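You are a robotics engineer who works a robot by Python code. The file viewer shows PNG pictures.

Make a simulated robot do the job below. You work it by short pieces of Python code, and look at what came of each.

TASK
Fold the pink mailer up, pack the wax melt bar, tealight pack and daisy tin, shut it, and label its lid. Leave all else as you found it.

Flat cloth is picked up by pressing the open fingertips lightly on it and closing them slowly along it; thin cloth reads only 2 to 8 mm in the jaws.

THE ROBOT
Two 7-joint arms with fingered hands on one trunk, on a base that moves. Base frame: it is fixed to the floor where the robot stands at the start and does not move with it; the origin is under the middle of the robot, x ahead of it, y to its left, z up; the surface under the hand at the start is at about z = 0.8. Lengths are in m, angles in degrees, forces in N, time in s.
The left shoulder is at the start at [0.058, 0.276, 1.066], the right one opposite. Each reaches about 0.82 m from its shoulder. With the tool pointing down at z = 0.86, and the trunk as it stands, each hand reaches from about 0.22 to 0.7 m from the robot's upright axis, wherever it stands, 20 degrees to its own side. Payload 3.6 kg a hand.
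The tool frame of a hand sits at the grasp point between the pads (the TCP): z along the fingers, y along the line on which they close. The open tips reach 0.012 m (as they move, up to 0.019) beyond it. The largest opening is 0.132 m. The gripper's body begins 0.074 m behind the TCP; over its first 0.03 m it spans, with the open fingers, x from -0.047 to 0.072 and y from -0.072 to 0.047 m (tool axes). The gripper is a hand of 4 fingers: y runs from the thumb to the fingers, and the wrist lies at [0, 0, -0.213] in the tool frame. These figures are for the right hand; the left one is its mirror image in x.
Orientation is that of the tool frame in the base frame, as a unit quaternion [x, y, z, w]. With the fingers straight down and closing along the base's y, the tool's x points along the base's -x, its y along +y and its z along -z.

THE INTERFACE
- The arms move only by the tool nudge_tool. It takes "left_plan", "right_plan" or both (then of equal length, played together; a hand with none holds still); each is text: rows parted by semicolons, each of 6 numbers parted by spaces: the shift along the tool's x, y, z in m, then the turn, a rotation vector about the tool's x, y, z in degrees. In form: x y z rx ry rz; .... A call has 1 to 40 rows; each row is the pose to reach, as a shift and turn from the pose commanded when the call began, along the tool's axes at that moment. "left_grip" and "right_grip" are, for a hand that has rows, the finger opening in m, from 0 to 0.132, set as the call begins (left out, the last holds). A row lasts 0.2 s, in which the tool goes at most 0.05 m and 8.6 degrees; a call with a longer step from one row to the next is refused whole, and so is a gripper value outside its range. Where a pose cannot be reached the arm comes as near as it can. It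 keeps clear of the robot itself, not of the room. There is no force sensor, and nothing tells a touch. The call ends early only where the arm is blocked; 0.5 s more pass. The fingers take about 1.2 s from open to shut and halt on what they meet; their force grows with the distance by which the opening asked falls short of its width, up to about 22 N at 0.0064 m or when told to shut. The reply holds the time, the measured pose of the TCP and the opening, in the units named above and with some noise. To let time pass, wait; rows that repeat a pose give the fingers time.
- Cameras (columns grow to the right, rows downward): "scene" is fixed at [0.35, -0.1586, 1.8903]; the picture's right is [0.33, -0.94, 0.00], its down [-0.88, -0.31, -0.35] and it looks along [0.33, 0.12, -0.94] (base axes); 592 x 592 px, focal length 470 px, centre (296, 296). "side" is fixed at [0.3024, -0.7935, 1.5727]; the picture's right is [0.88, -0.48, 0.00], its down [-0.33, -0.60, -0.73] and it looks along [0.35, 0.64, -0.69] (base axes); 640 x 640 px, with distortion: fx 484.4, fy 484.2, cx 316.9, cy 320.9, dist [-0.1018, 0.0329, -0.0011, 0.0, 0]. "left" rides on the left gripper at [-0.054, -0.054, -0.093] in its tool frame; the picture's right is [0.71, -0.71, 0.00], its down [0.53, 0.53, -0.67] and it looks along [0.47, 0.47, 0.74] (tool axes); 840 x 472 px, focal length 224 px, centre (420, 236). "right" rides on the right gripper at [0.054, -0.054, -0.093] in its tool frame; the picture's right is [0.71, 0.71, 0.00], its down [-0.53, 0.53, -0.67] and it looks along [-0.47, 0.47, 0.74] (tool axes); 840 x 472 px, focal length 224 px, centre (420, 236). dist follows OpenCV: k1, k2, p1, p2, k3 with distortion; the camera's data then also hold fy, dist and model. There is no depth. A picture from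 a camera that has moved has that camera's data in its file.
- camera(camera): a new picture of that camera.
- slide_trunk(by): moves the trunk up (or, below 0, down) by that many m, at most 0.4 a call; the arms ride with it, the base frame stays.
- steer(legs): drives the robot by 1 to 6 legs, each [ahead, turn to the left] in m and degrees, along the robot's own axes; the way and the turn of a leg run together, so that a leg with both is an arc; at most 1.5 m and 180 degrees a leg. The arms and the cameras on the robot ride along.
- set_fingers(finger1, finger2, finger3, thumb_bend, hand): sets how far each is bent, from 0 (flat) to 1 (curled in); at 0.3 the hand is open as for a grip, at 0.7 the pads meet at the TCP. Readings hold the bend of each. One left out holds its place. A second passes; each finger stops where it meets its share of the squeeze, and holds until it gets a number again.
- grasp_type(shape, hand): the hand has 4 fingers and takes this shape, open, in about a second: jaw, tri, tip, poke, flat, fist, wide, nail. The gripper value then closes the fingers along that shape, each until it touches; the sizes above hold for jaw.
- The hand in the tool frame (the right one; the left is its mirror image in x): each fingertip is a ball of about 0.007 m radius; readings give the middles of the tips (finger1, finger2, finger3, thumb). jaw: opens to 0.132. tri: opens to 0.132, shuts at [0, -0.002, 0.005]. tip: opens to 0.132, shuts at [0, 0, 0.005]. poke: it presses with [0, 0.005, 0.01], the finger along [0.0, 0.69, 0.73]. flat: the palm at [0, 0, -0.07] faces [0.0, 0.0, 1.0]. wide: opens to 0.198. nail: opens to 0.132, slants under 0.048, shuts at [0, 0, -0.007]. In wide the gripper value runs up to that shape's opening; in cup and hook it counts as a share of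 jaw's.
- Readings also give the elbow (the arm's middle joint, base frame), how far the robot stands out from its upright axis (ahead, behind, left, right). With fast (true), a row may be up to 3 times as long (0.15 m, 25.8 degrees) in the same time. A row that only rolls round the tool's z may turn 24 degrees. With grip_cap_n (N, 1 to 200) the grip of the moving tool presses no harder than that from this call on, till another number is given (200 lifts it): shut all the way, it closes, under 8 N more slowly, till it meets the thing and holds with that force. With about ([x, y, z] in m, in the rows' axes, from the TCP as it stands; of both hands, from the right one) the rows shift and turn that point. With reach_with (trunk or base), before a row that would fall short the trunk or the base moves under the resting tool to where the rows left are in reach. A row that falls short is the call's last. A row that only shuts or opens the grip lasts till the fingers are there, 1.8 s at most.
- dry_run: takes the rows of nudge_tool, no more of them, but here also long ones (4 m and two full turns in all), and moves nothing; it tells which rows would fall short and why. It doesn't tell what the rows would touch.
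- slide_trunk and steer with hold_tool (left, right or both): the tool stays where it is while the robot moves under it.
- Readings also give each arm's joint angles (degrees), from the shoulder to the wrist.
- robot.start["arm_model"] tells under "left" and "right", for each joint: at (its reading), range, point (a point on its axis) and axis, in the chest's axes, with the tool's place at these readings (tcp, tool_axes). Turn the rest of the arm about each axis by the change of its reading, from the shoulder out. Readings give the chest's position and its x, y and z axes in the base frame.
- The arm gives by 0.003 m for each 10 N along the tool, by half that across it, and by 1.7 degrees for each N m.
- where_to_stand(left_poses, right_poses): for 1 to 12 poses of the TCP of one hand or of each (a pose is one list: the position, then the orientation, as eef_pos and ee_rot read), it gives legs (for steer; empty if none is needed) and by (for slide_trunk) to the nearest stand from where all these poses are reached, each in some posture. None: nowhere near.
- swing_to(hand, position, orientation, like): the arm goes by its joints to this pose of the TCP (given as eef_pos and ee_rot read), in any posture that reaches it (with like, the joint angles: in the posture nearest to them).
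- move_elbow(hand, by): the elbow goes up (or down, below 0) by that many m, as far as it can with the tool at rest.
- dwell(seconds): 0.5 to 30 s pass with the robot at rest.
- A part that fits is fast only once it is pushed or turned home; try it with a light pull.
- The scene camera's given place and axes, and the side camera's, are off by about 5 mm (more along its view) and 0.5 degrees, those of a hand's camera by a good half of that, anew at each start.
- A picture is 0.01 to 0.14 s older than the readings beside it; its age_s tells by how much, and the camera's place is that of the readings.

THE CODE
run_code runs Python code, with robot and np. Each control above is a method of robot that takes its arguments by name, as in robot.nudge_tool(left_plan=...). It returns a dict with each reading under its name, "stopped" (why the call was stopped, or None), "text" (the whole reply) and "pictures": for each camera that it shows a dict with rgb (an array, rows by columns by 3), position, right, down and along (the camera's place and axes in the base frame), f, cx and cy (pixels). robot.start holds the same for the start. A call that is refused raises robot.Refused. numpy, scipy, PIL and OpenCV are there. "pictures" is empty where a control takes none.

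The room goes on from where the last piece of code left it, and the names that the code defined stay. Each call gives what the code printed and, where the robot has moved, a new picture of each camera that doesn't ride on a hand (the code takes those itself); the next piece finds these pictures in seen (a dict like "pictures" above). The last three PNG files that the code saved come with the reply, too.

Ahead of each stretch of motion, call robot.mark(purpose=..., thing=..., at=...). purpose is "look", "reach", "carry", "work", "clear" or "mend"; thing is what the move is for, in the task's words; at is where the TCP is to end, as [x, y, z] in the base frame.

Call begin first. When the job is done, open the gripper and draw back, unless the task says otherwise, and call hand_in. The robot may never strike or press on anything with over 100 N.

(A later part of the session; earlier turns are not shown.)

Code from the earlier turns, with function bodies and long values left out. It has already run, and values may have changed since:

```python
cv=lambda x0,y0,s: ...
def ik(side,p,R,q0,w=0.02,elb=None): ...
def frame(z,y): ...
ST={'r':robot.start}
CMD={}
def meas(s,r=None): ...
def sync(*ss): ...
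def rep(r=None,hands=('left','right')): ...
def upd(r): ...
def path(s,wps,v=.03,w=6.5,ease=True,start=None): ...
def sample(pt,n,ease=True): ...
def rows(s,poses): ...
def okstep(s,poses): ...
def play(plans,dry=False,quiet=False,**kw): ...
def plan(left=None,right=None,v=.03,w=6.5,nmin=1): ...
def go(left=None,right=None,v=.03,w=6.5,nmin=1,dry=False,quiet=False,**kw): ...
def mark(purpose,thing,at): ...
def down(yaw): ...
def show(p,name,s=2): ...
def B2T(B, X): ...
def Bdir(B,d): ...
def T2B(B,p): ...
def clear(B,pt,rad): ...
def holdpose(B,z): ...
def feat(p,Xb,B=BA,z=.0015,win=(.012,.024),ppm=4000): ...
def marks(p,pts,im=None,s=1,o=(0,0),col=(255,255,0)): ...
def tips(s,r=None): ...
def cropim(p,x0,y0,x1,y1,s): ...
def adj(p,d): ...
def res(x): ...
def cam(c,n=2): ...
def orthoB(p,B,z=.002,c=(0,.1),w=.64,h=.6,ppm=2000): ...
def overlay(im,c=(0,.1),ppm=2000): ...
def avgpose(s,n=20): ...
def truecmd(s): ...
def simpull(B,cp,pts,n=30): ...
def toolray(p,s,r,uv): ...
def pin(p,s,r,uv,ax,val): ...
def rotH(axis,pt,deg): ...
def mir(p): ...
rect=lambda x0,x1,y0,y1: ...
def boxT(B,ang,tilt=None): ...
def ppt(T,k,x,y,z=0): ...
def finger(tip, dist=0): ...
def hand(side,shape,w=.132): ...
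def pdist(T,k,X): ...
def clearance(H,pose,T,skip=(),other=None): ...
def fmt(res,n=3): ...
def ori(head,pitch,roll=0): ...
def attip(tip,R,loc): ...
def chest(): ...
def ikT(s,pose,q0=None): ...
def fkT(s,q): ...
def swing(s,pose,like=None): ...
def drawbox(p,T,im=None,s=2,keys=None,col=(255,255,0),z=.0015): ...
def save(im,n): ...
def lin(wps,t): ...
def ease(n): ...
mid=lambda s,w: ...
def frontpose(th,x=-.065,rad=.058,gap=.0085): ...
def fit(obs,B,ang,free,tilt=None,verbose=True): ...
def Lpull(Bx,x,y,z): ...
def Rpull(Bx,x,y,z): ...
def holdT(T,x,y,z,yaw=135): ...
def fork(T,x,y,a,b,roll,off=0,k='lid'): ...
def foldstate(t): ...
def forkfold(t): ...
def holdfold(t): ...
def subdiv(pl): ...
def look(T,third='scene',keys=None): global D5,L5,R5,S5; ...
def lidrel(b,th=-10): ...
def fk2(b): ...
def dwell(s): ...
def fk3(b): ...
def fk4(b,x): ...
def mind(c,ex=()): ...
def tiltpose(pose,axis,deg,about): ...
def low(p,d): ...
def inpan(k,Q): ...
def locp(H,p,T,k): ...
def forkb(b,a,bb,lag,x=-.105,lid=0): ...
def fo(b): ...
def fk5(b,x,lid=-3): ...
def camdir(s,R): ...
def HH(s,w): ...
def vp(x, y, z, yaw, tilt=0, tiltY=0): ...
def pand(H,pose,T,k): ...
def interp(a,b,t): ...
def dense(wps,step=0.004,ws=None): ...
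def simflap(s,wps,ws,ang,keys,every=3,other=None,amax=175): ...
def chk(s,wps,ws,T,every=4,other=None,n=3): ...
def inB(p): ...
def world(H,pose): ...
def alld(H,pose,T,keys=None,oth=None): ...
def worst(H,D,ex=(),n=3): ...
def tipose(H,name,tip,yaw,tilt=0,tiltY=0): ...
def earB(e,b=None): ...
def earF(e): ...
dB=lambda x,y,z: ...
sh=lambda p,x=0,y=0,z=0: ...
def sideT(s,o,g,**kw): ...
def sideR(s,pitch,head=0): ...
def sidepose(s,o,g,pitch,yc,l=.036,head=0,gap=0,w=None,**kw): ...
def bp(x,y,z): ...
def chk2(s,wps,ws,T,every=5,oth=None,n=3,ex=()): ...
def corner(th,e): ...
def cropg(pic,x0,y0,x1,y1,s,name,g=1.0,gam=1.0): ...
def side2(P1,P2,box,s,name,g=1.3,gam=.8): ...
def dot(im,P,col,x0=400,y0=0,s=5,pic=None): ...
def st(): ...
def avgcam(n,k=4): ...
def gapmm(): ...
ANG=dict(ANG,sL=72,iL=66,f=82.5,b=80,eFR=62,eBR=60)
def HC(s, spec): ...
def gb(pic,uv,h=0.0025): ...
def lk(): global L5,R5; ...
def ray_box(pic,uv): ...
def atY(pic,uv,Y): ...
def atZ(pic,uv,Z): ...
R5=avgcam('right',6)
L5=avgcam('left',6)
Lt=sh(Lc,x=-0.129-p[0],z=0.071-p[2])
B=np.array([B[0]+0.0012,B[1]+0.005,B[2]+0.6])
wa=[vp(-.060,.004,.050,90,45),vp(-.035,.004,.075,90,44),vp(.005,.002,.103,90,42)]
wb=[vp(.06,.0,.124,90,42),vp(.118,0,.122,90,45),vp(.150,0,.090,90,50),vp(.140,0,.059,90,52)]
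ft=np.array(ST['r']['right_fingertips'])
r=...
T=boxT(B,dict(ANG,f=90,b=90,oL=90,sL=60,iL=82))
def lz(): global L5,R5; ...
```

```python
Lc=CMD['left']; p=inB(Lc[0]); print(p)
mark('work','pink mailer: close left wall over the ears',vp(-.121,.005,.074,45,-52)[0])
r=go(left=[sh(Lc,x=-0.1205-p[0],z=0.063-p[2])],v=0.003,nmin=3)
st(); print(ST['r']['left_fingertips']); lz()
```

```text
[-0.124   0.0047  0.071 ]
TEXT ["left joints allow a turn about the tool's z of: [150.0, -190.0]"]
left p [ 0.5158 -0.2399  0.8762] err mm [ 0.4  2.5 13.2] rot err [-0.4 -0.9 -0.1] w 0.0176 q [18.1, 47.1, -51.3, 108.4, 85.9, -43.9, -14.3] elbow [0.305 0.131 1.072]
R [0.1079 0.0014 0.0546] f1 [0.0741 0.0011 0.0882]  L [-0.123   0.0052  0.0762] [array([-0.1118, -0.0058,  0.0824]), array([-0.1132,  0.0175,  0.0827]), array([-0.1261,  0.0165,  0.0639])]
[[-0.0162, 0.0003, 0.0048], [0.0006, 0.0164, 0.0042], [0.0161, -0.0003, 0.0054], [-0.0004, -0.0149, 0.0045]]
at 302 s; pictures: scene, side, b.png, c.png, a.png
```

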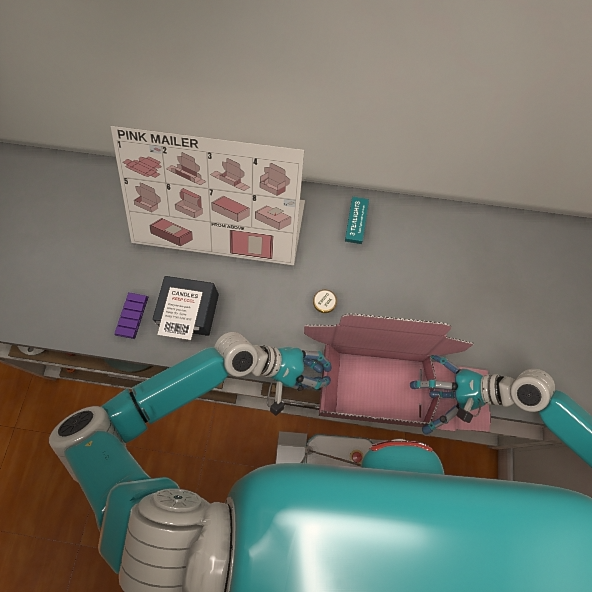

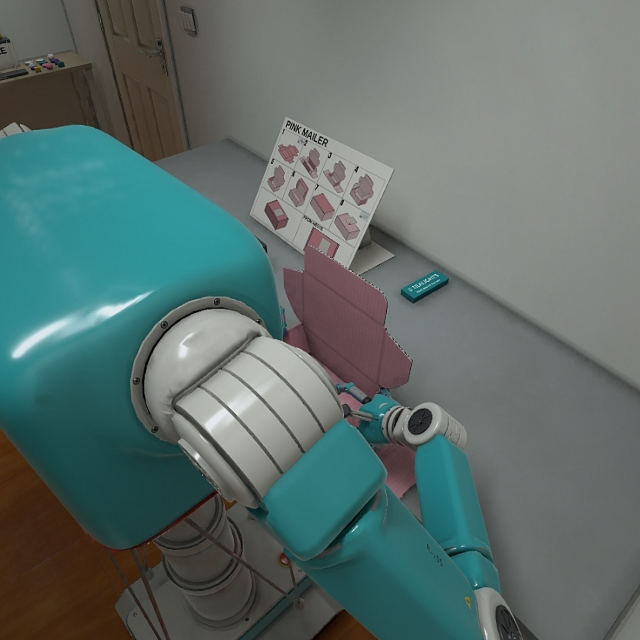

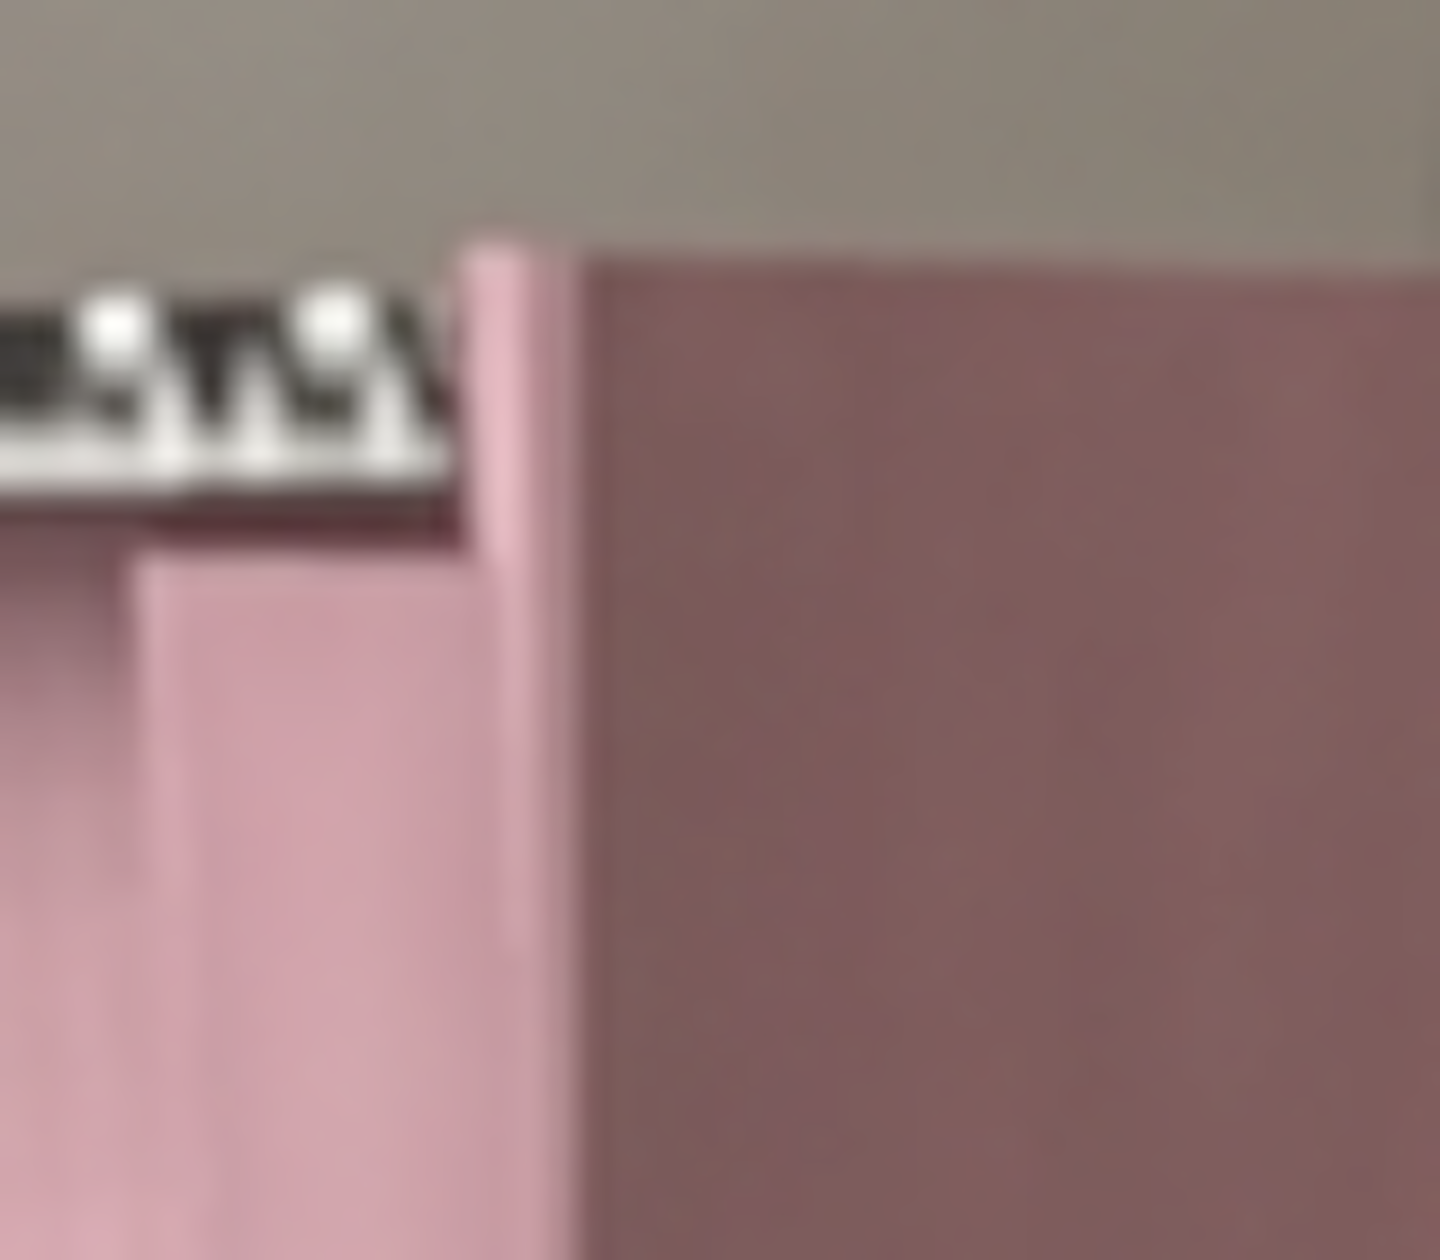

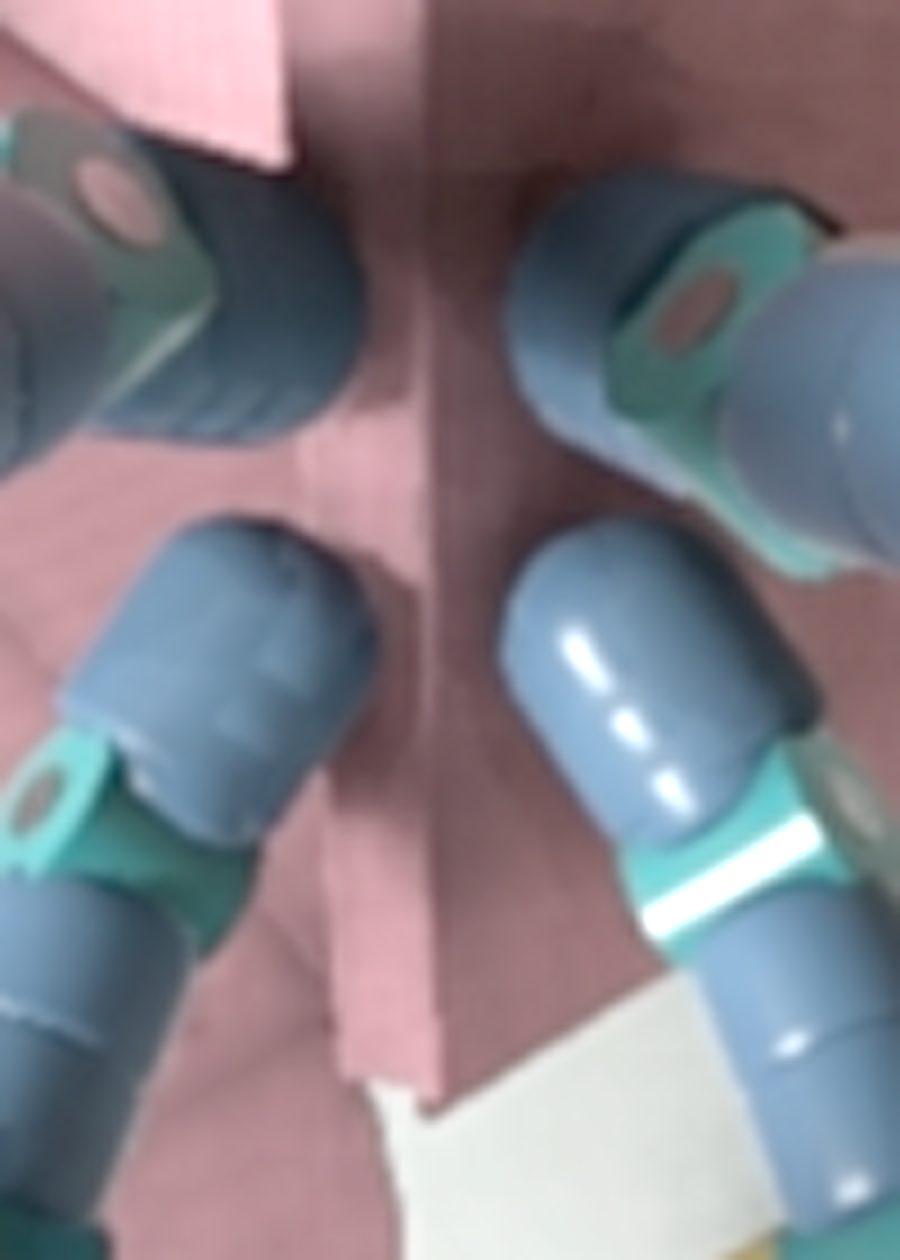

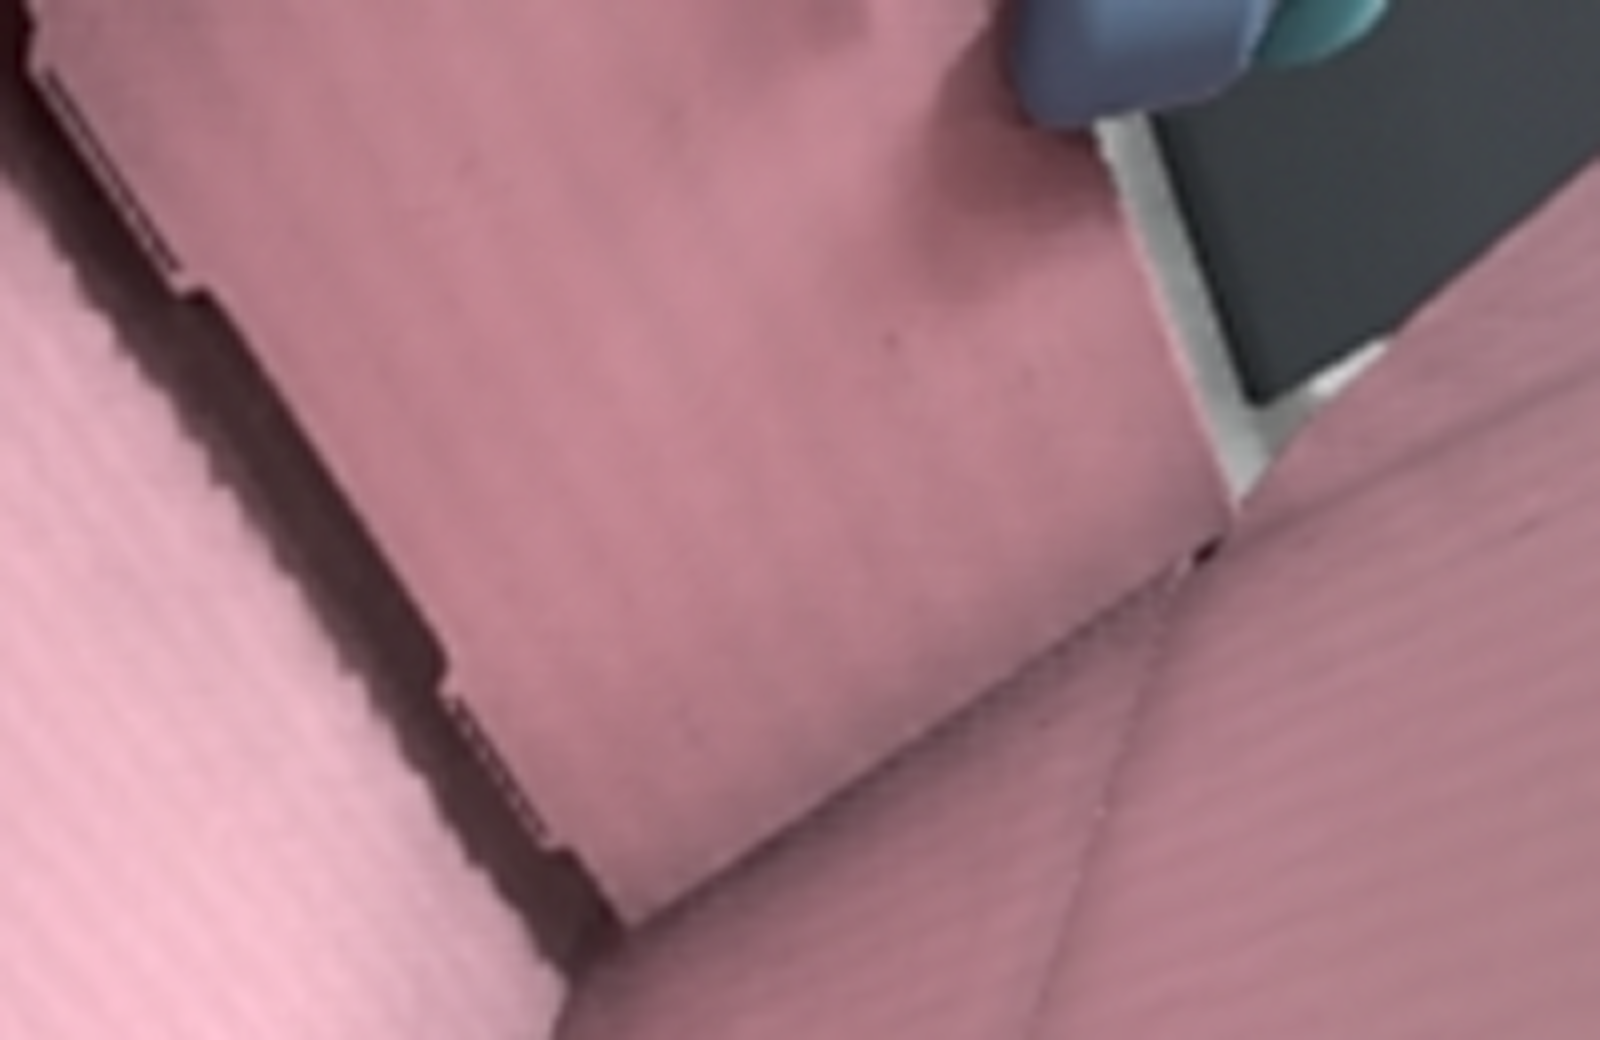

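```python
L5=avgcam('left',12)
cropg(L5,400,262,430,292,40,'a.png',1.6,0.8)
cc=cv(370,160,9)
for uv,Y in (((343,1078),0.0699),((438,1088),0.0699),((430,1118),0.074)):
    print(uv,atY(L5,cc(*uv),Y))
q=np.array(ST['r']['left_joint angles']); print(q, ST['r']['chest position'], ST['r']['chest axes'])
print(ikT('left',CMD['left'],q))
```

```text
(343, 1078) [-0.1134  0.0699  0.0778]
(438, 1088) [-0.119   0.0699  0.072 ]
(430, 1118) [-0.1188  0.074   0.0727]
[ 18.1  47.1 -51.3 108.4  85.9 -43.9 -14.3] [0.2715, -0.3245, 1.2792] [[0.9684, 0.2496, -0.0028], [-0.2496, 0.9684, -0.0004], [0.0026, 0.0011, 1.0]]
(array([ 18.1169,  45.542 , -52.2118, 105.7936,  85.6913, -43.7865, -15.0377]), np.float64(0.0005542596746656521), array([0.3046, 0.1223, 1.065 ]))
at 302 s; pictures: a.png
```

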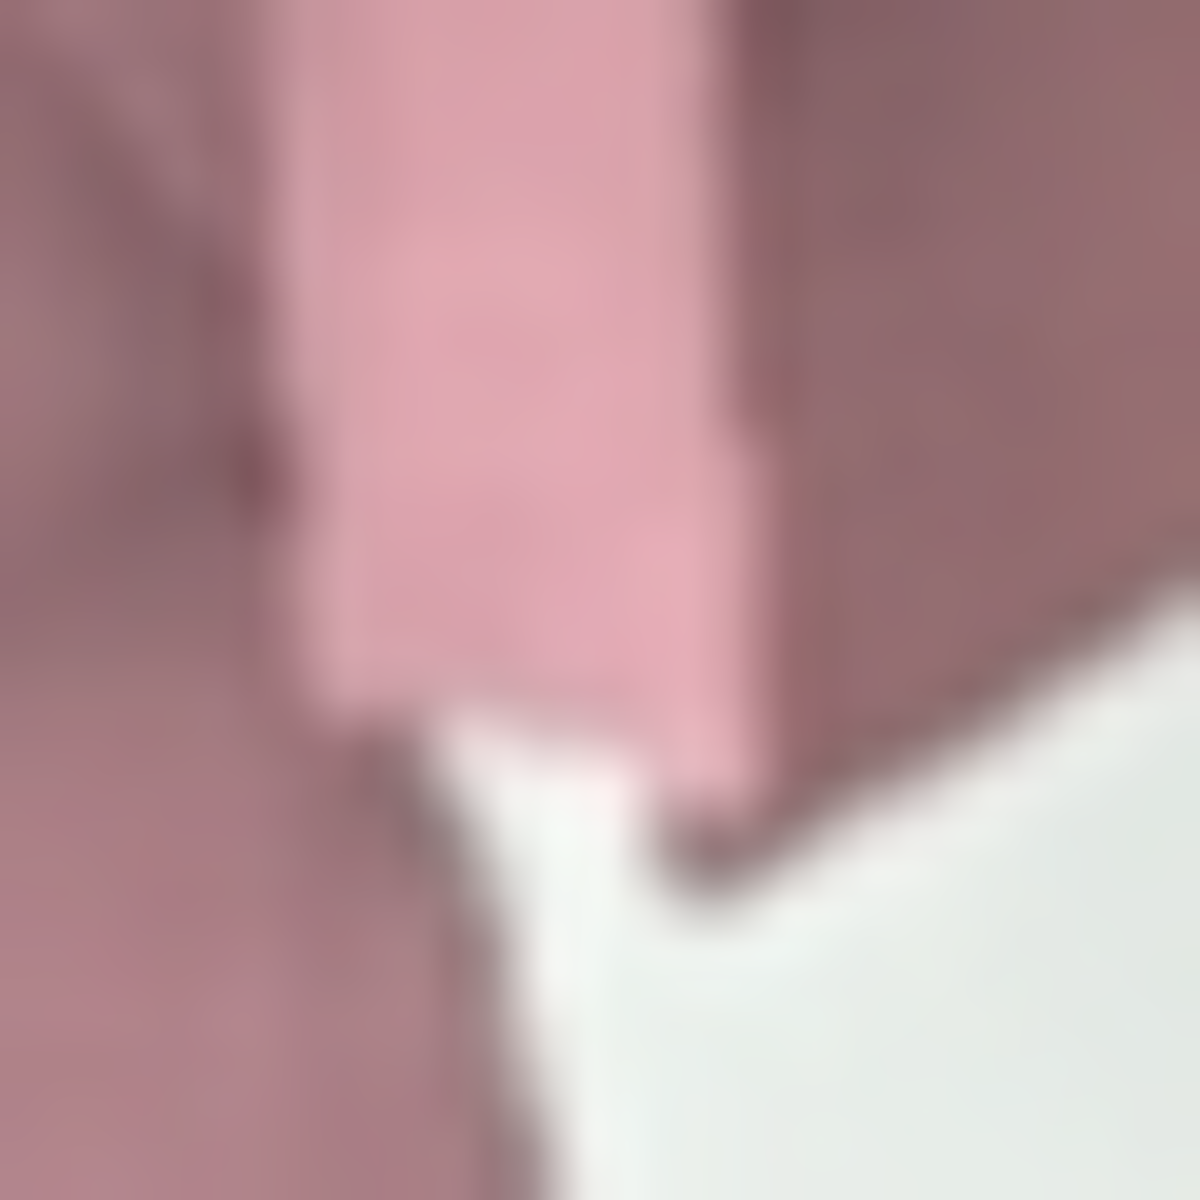

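```python
Lc=CMD['left']; p=inB(Lc[0])
r=go(left=[sh(Lc,x=-0.1165-p[0],z=0.0)],v=0.003,nmin=2)
st()
mark('clear','pink mailer: long walls',vp(.14,0,.06,90,50)[0])
r=go(right=[vp(.14,0,.06,90,50)],v=0.012,nmin=3)
st(); lz()
S1=avgcam('scene',4); T=boxT(B,dict(ANG,f=90,b=90,oL=90,sL=58,iL=89))
im=drawbox(S1,T,s=5); print(type(im))
```

```text
TEXT ["left joints allow a turn about the tool's z of: [160.0, -190.0]"]
left p [ 0.517  -0.2408  0.8755] err mm [ 1.4  5.6 12.5] rot err [-0.2 -0.9  0. ] w 0.0212 q [18.1, 46.9, -51.4, 108.5, 85.0, -43.8, -13.4] elbow [0.307 0.128 1.073]
R [0.1078 0.0014 0.0547] f1 [0.074  0.0012 0.0883]  L [-0.122   0.0064  0.0755] [array([-0.1101, -0.0056,  0.082 ]), array([-0.1109,  0.0185,  0.0827]), array([-0.1259,  0.0168,  0.0647])]
TEXT ["right joints allow a turn about the tool's z of: [150.0, -190.0]"]
right p [ 0.5212 -0.5038  0.8587] err mm [ 1.2 -0.9 -1.3] rot err [-0.1  0.   0.3] w 0.0801 q [7.7, 47.8, -40.6, 109.0, 84.4, -50.8, 26.0] elbow [ 0.323 -0.862  1.061]
R [0.1409 0.0011 0.0587] f1 [0.1059 0.0007 0.091 ]  L [-0.1162  0.005   0.0736] [array([-0.1046, -0.0057,  0.0792]), array([-0.1052,  0.0171,  0.0808]), array([-0.1197,  0.0117,  0.0669])]
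<class 'numpy.ndarray'>
at 305 s; pictures: scene, side, b.png, c.png, a.png
```

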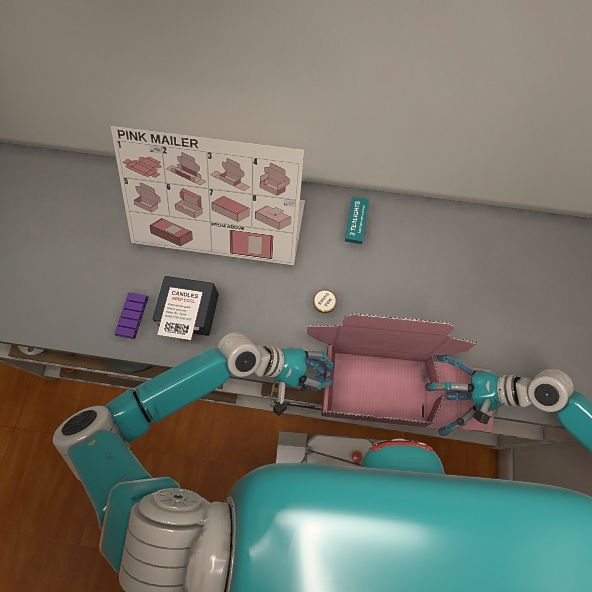

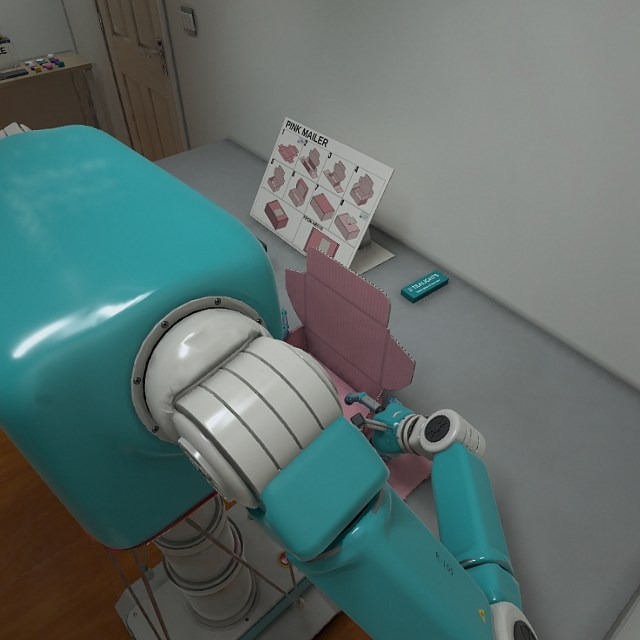

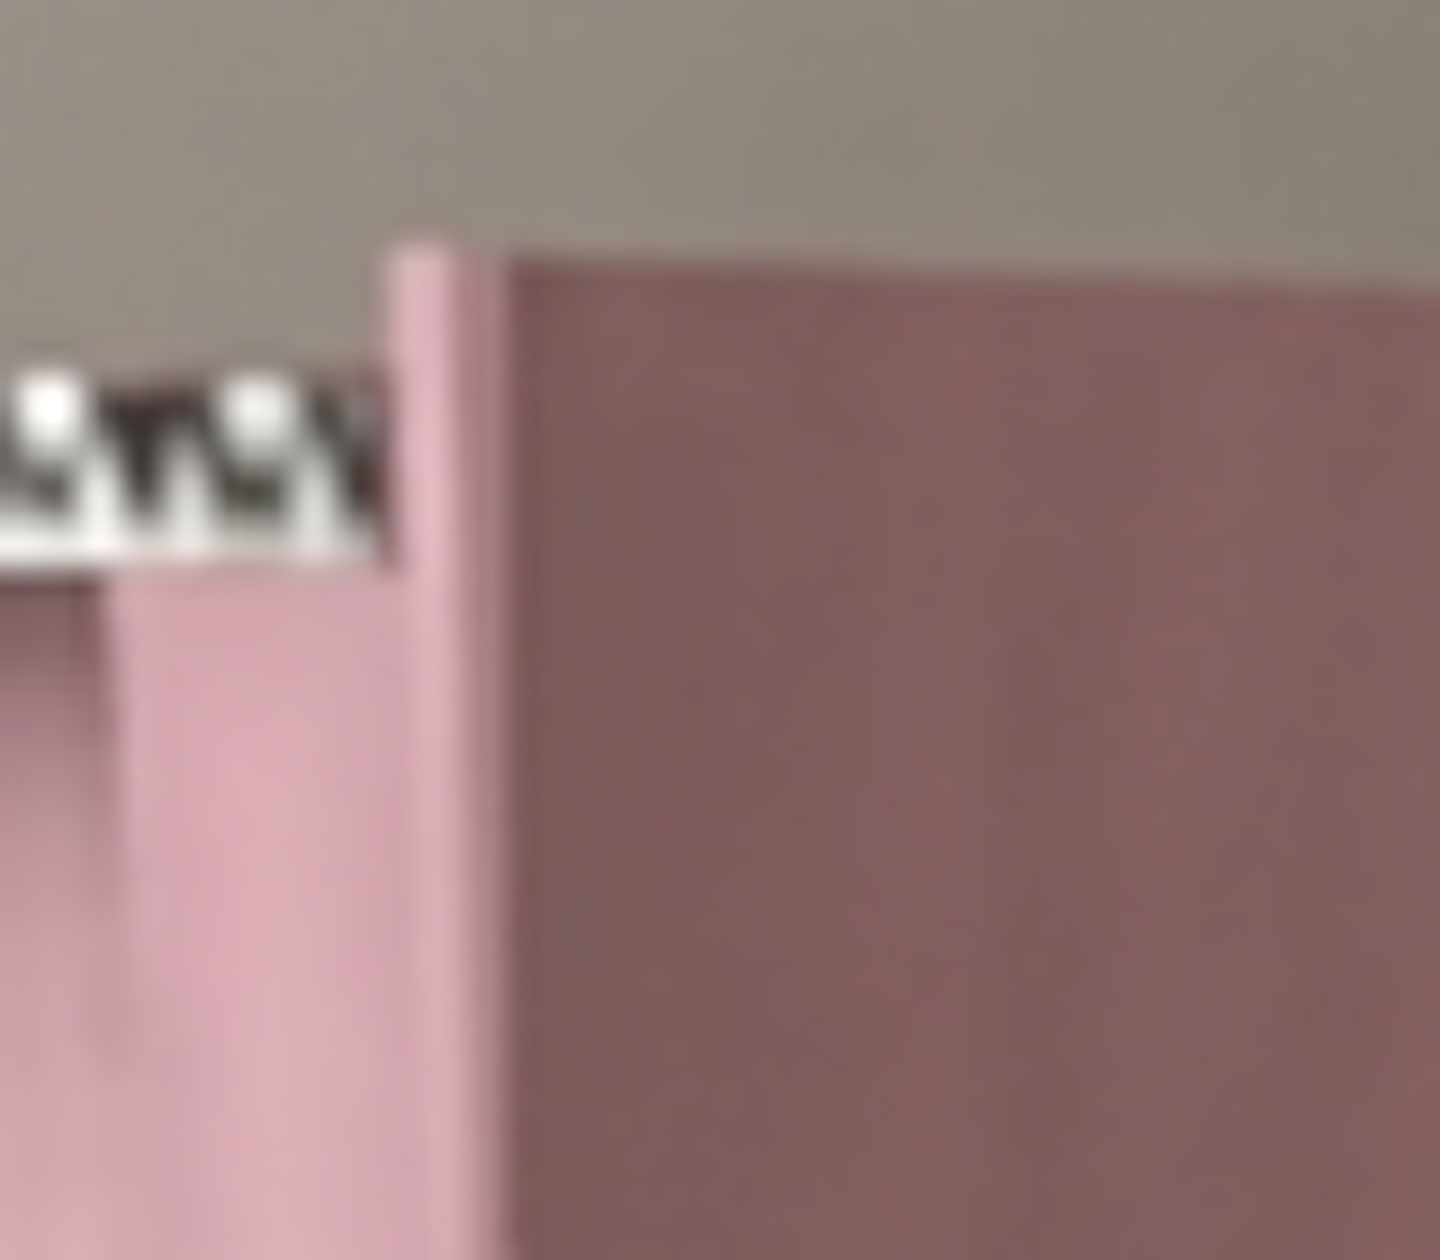

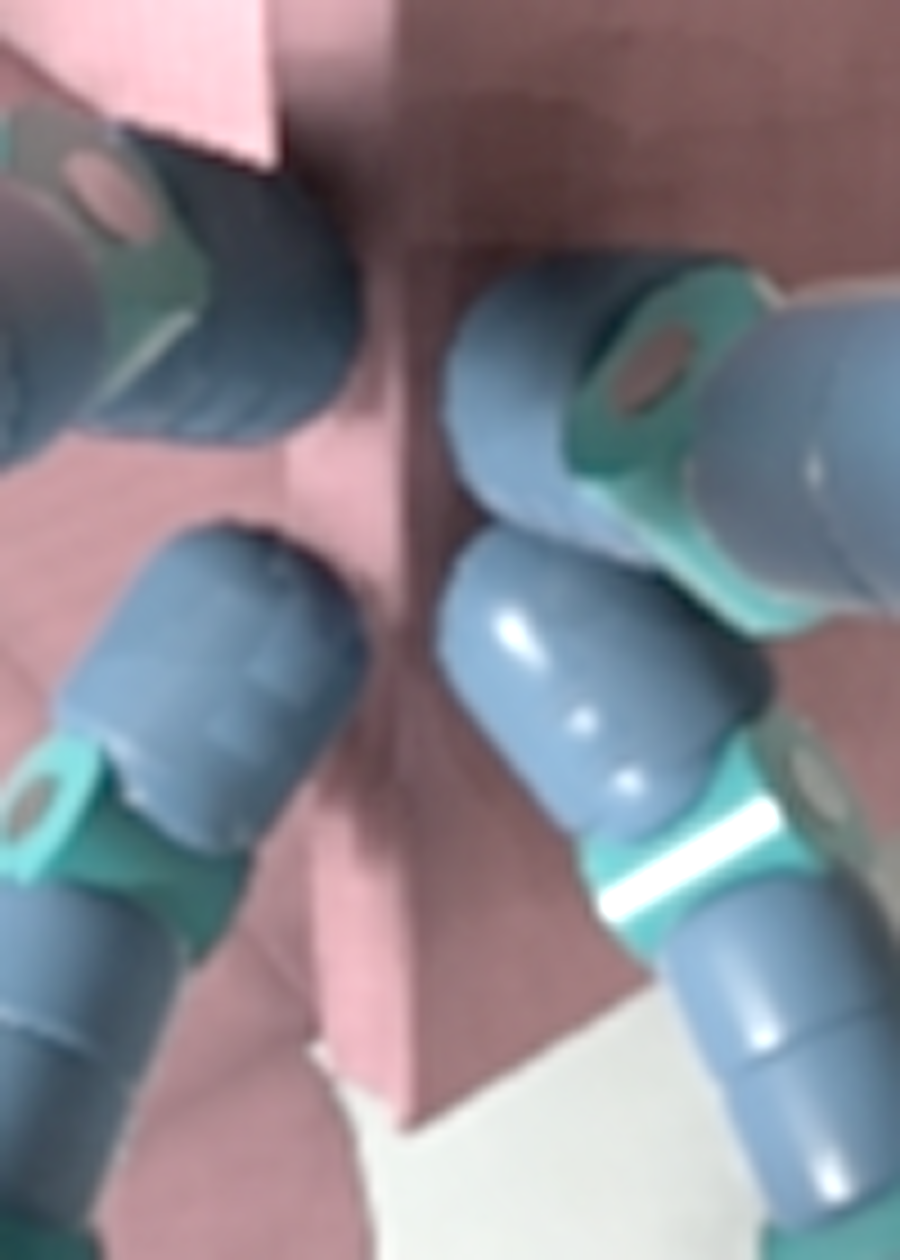

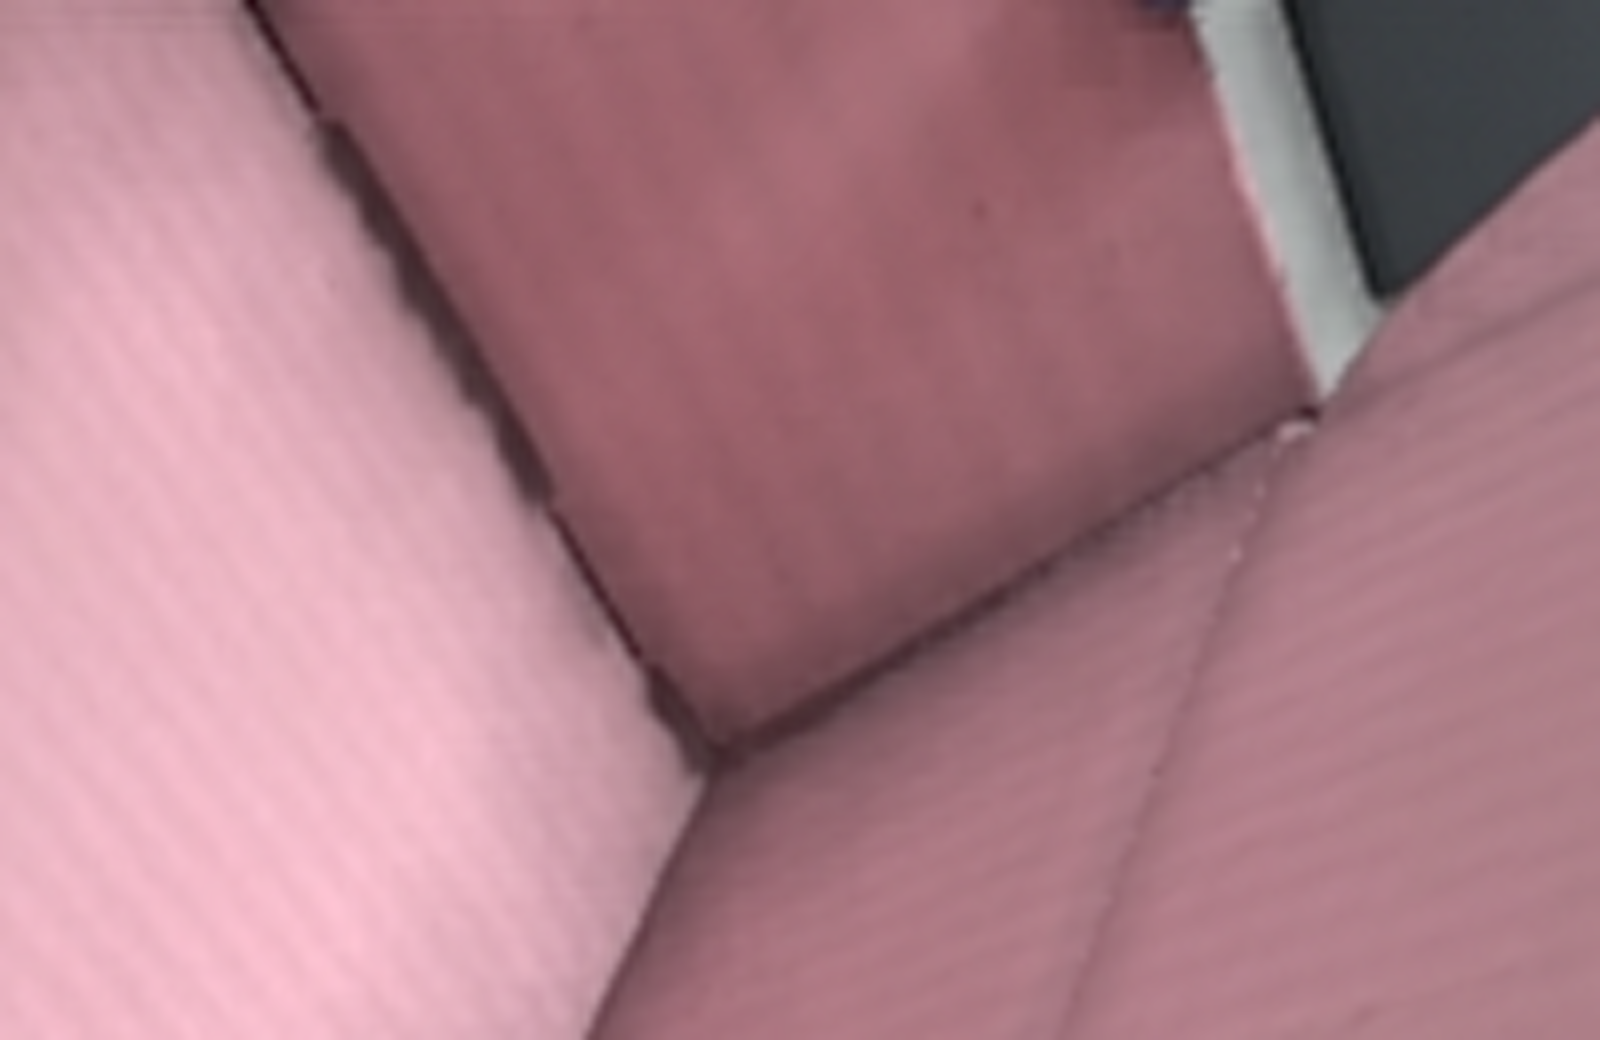

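```python
B=np.array([B[0]+0.0003,B[1]-0.006,B[2]+0.3])
ANG.update(f=92,b=89,oL=90,sL=78,iL=86)
T=boxT(B,ANG)
look(T); st(); print(np.round(inB(CMD['left'][0]),4))
```

```text
R [0.1349 0.0003 0.0587] f1 [0.0999 0.0001 0.091 ]  L [-0.1222  0.0055  0.0736] [array([-0.1106, -0.0052,  0.0792]), array([-0.1111,  0.0176,  0.0808]), array([-0.1256,  0.0123,  0.0669])]
[-0.1225  0.0053  0.063 ]
at 305 s; pictures: a.png, b.png, c.png
```

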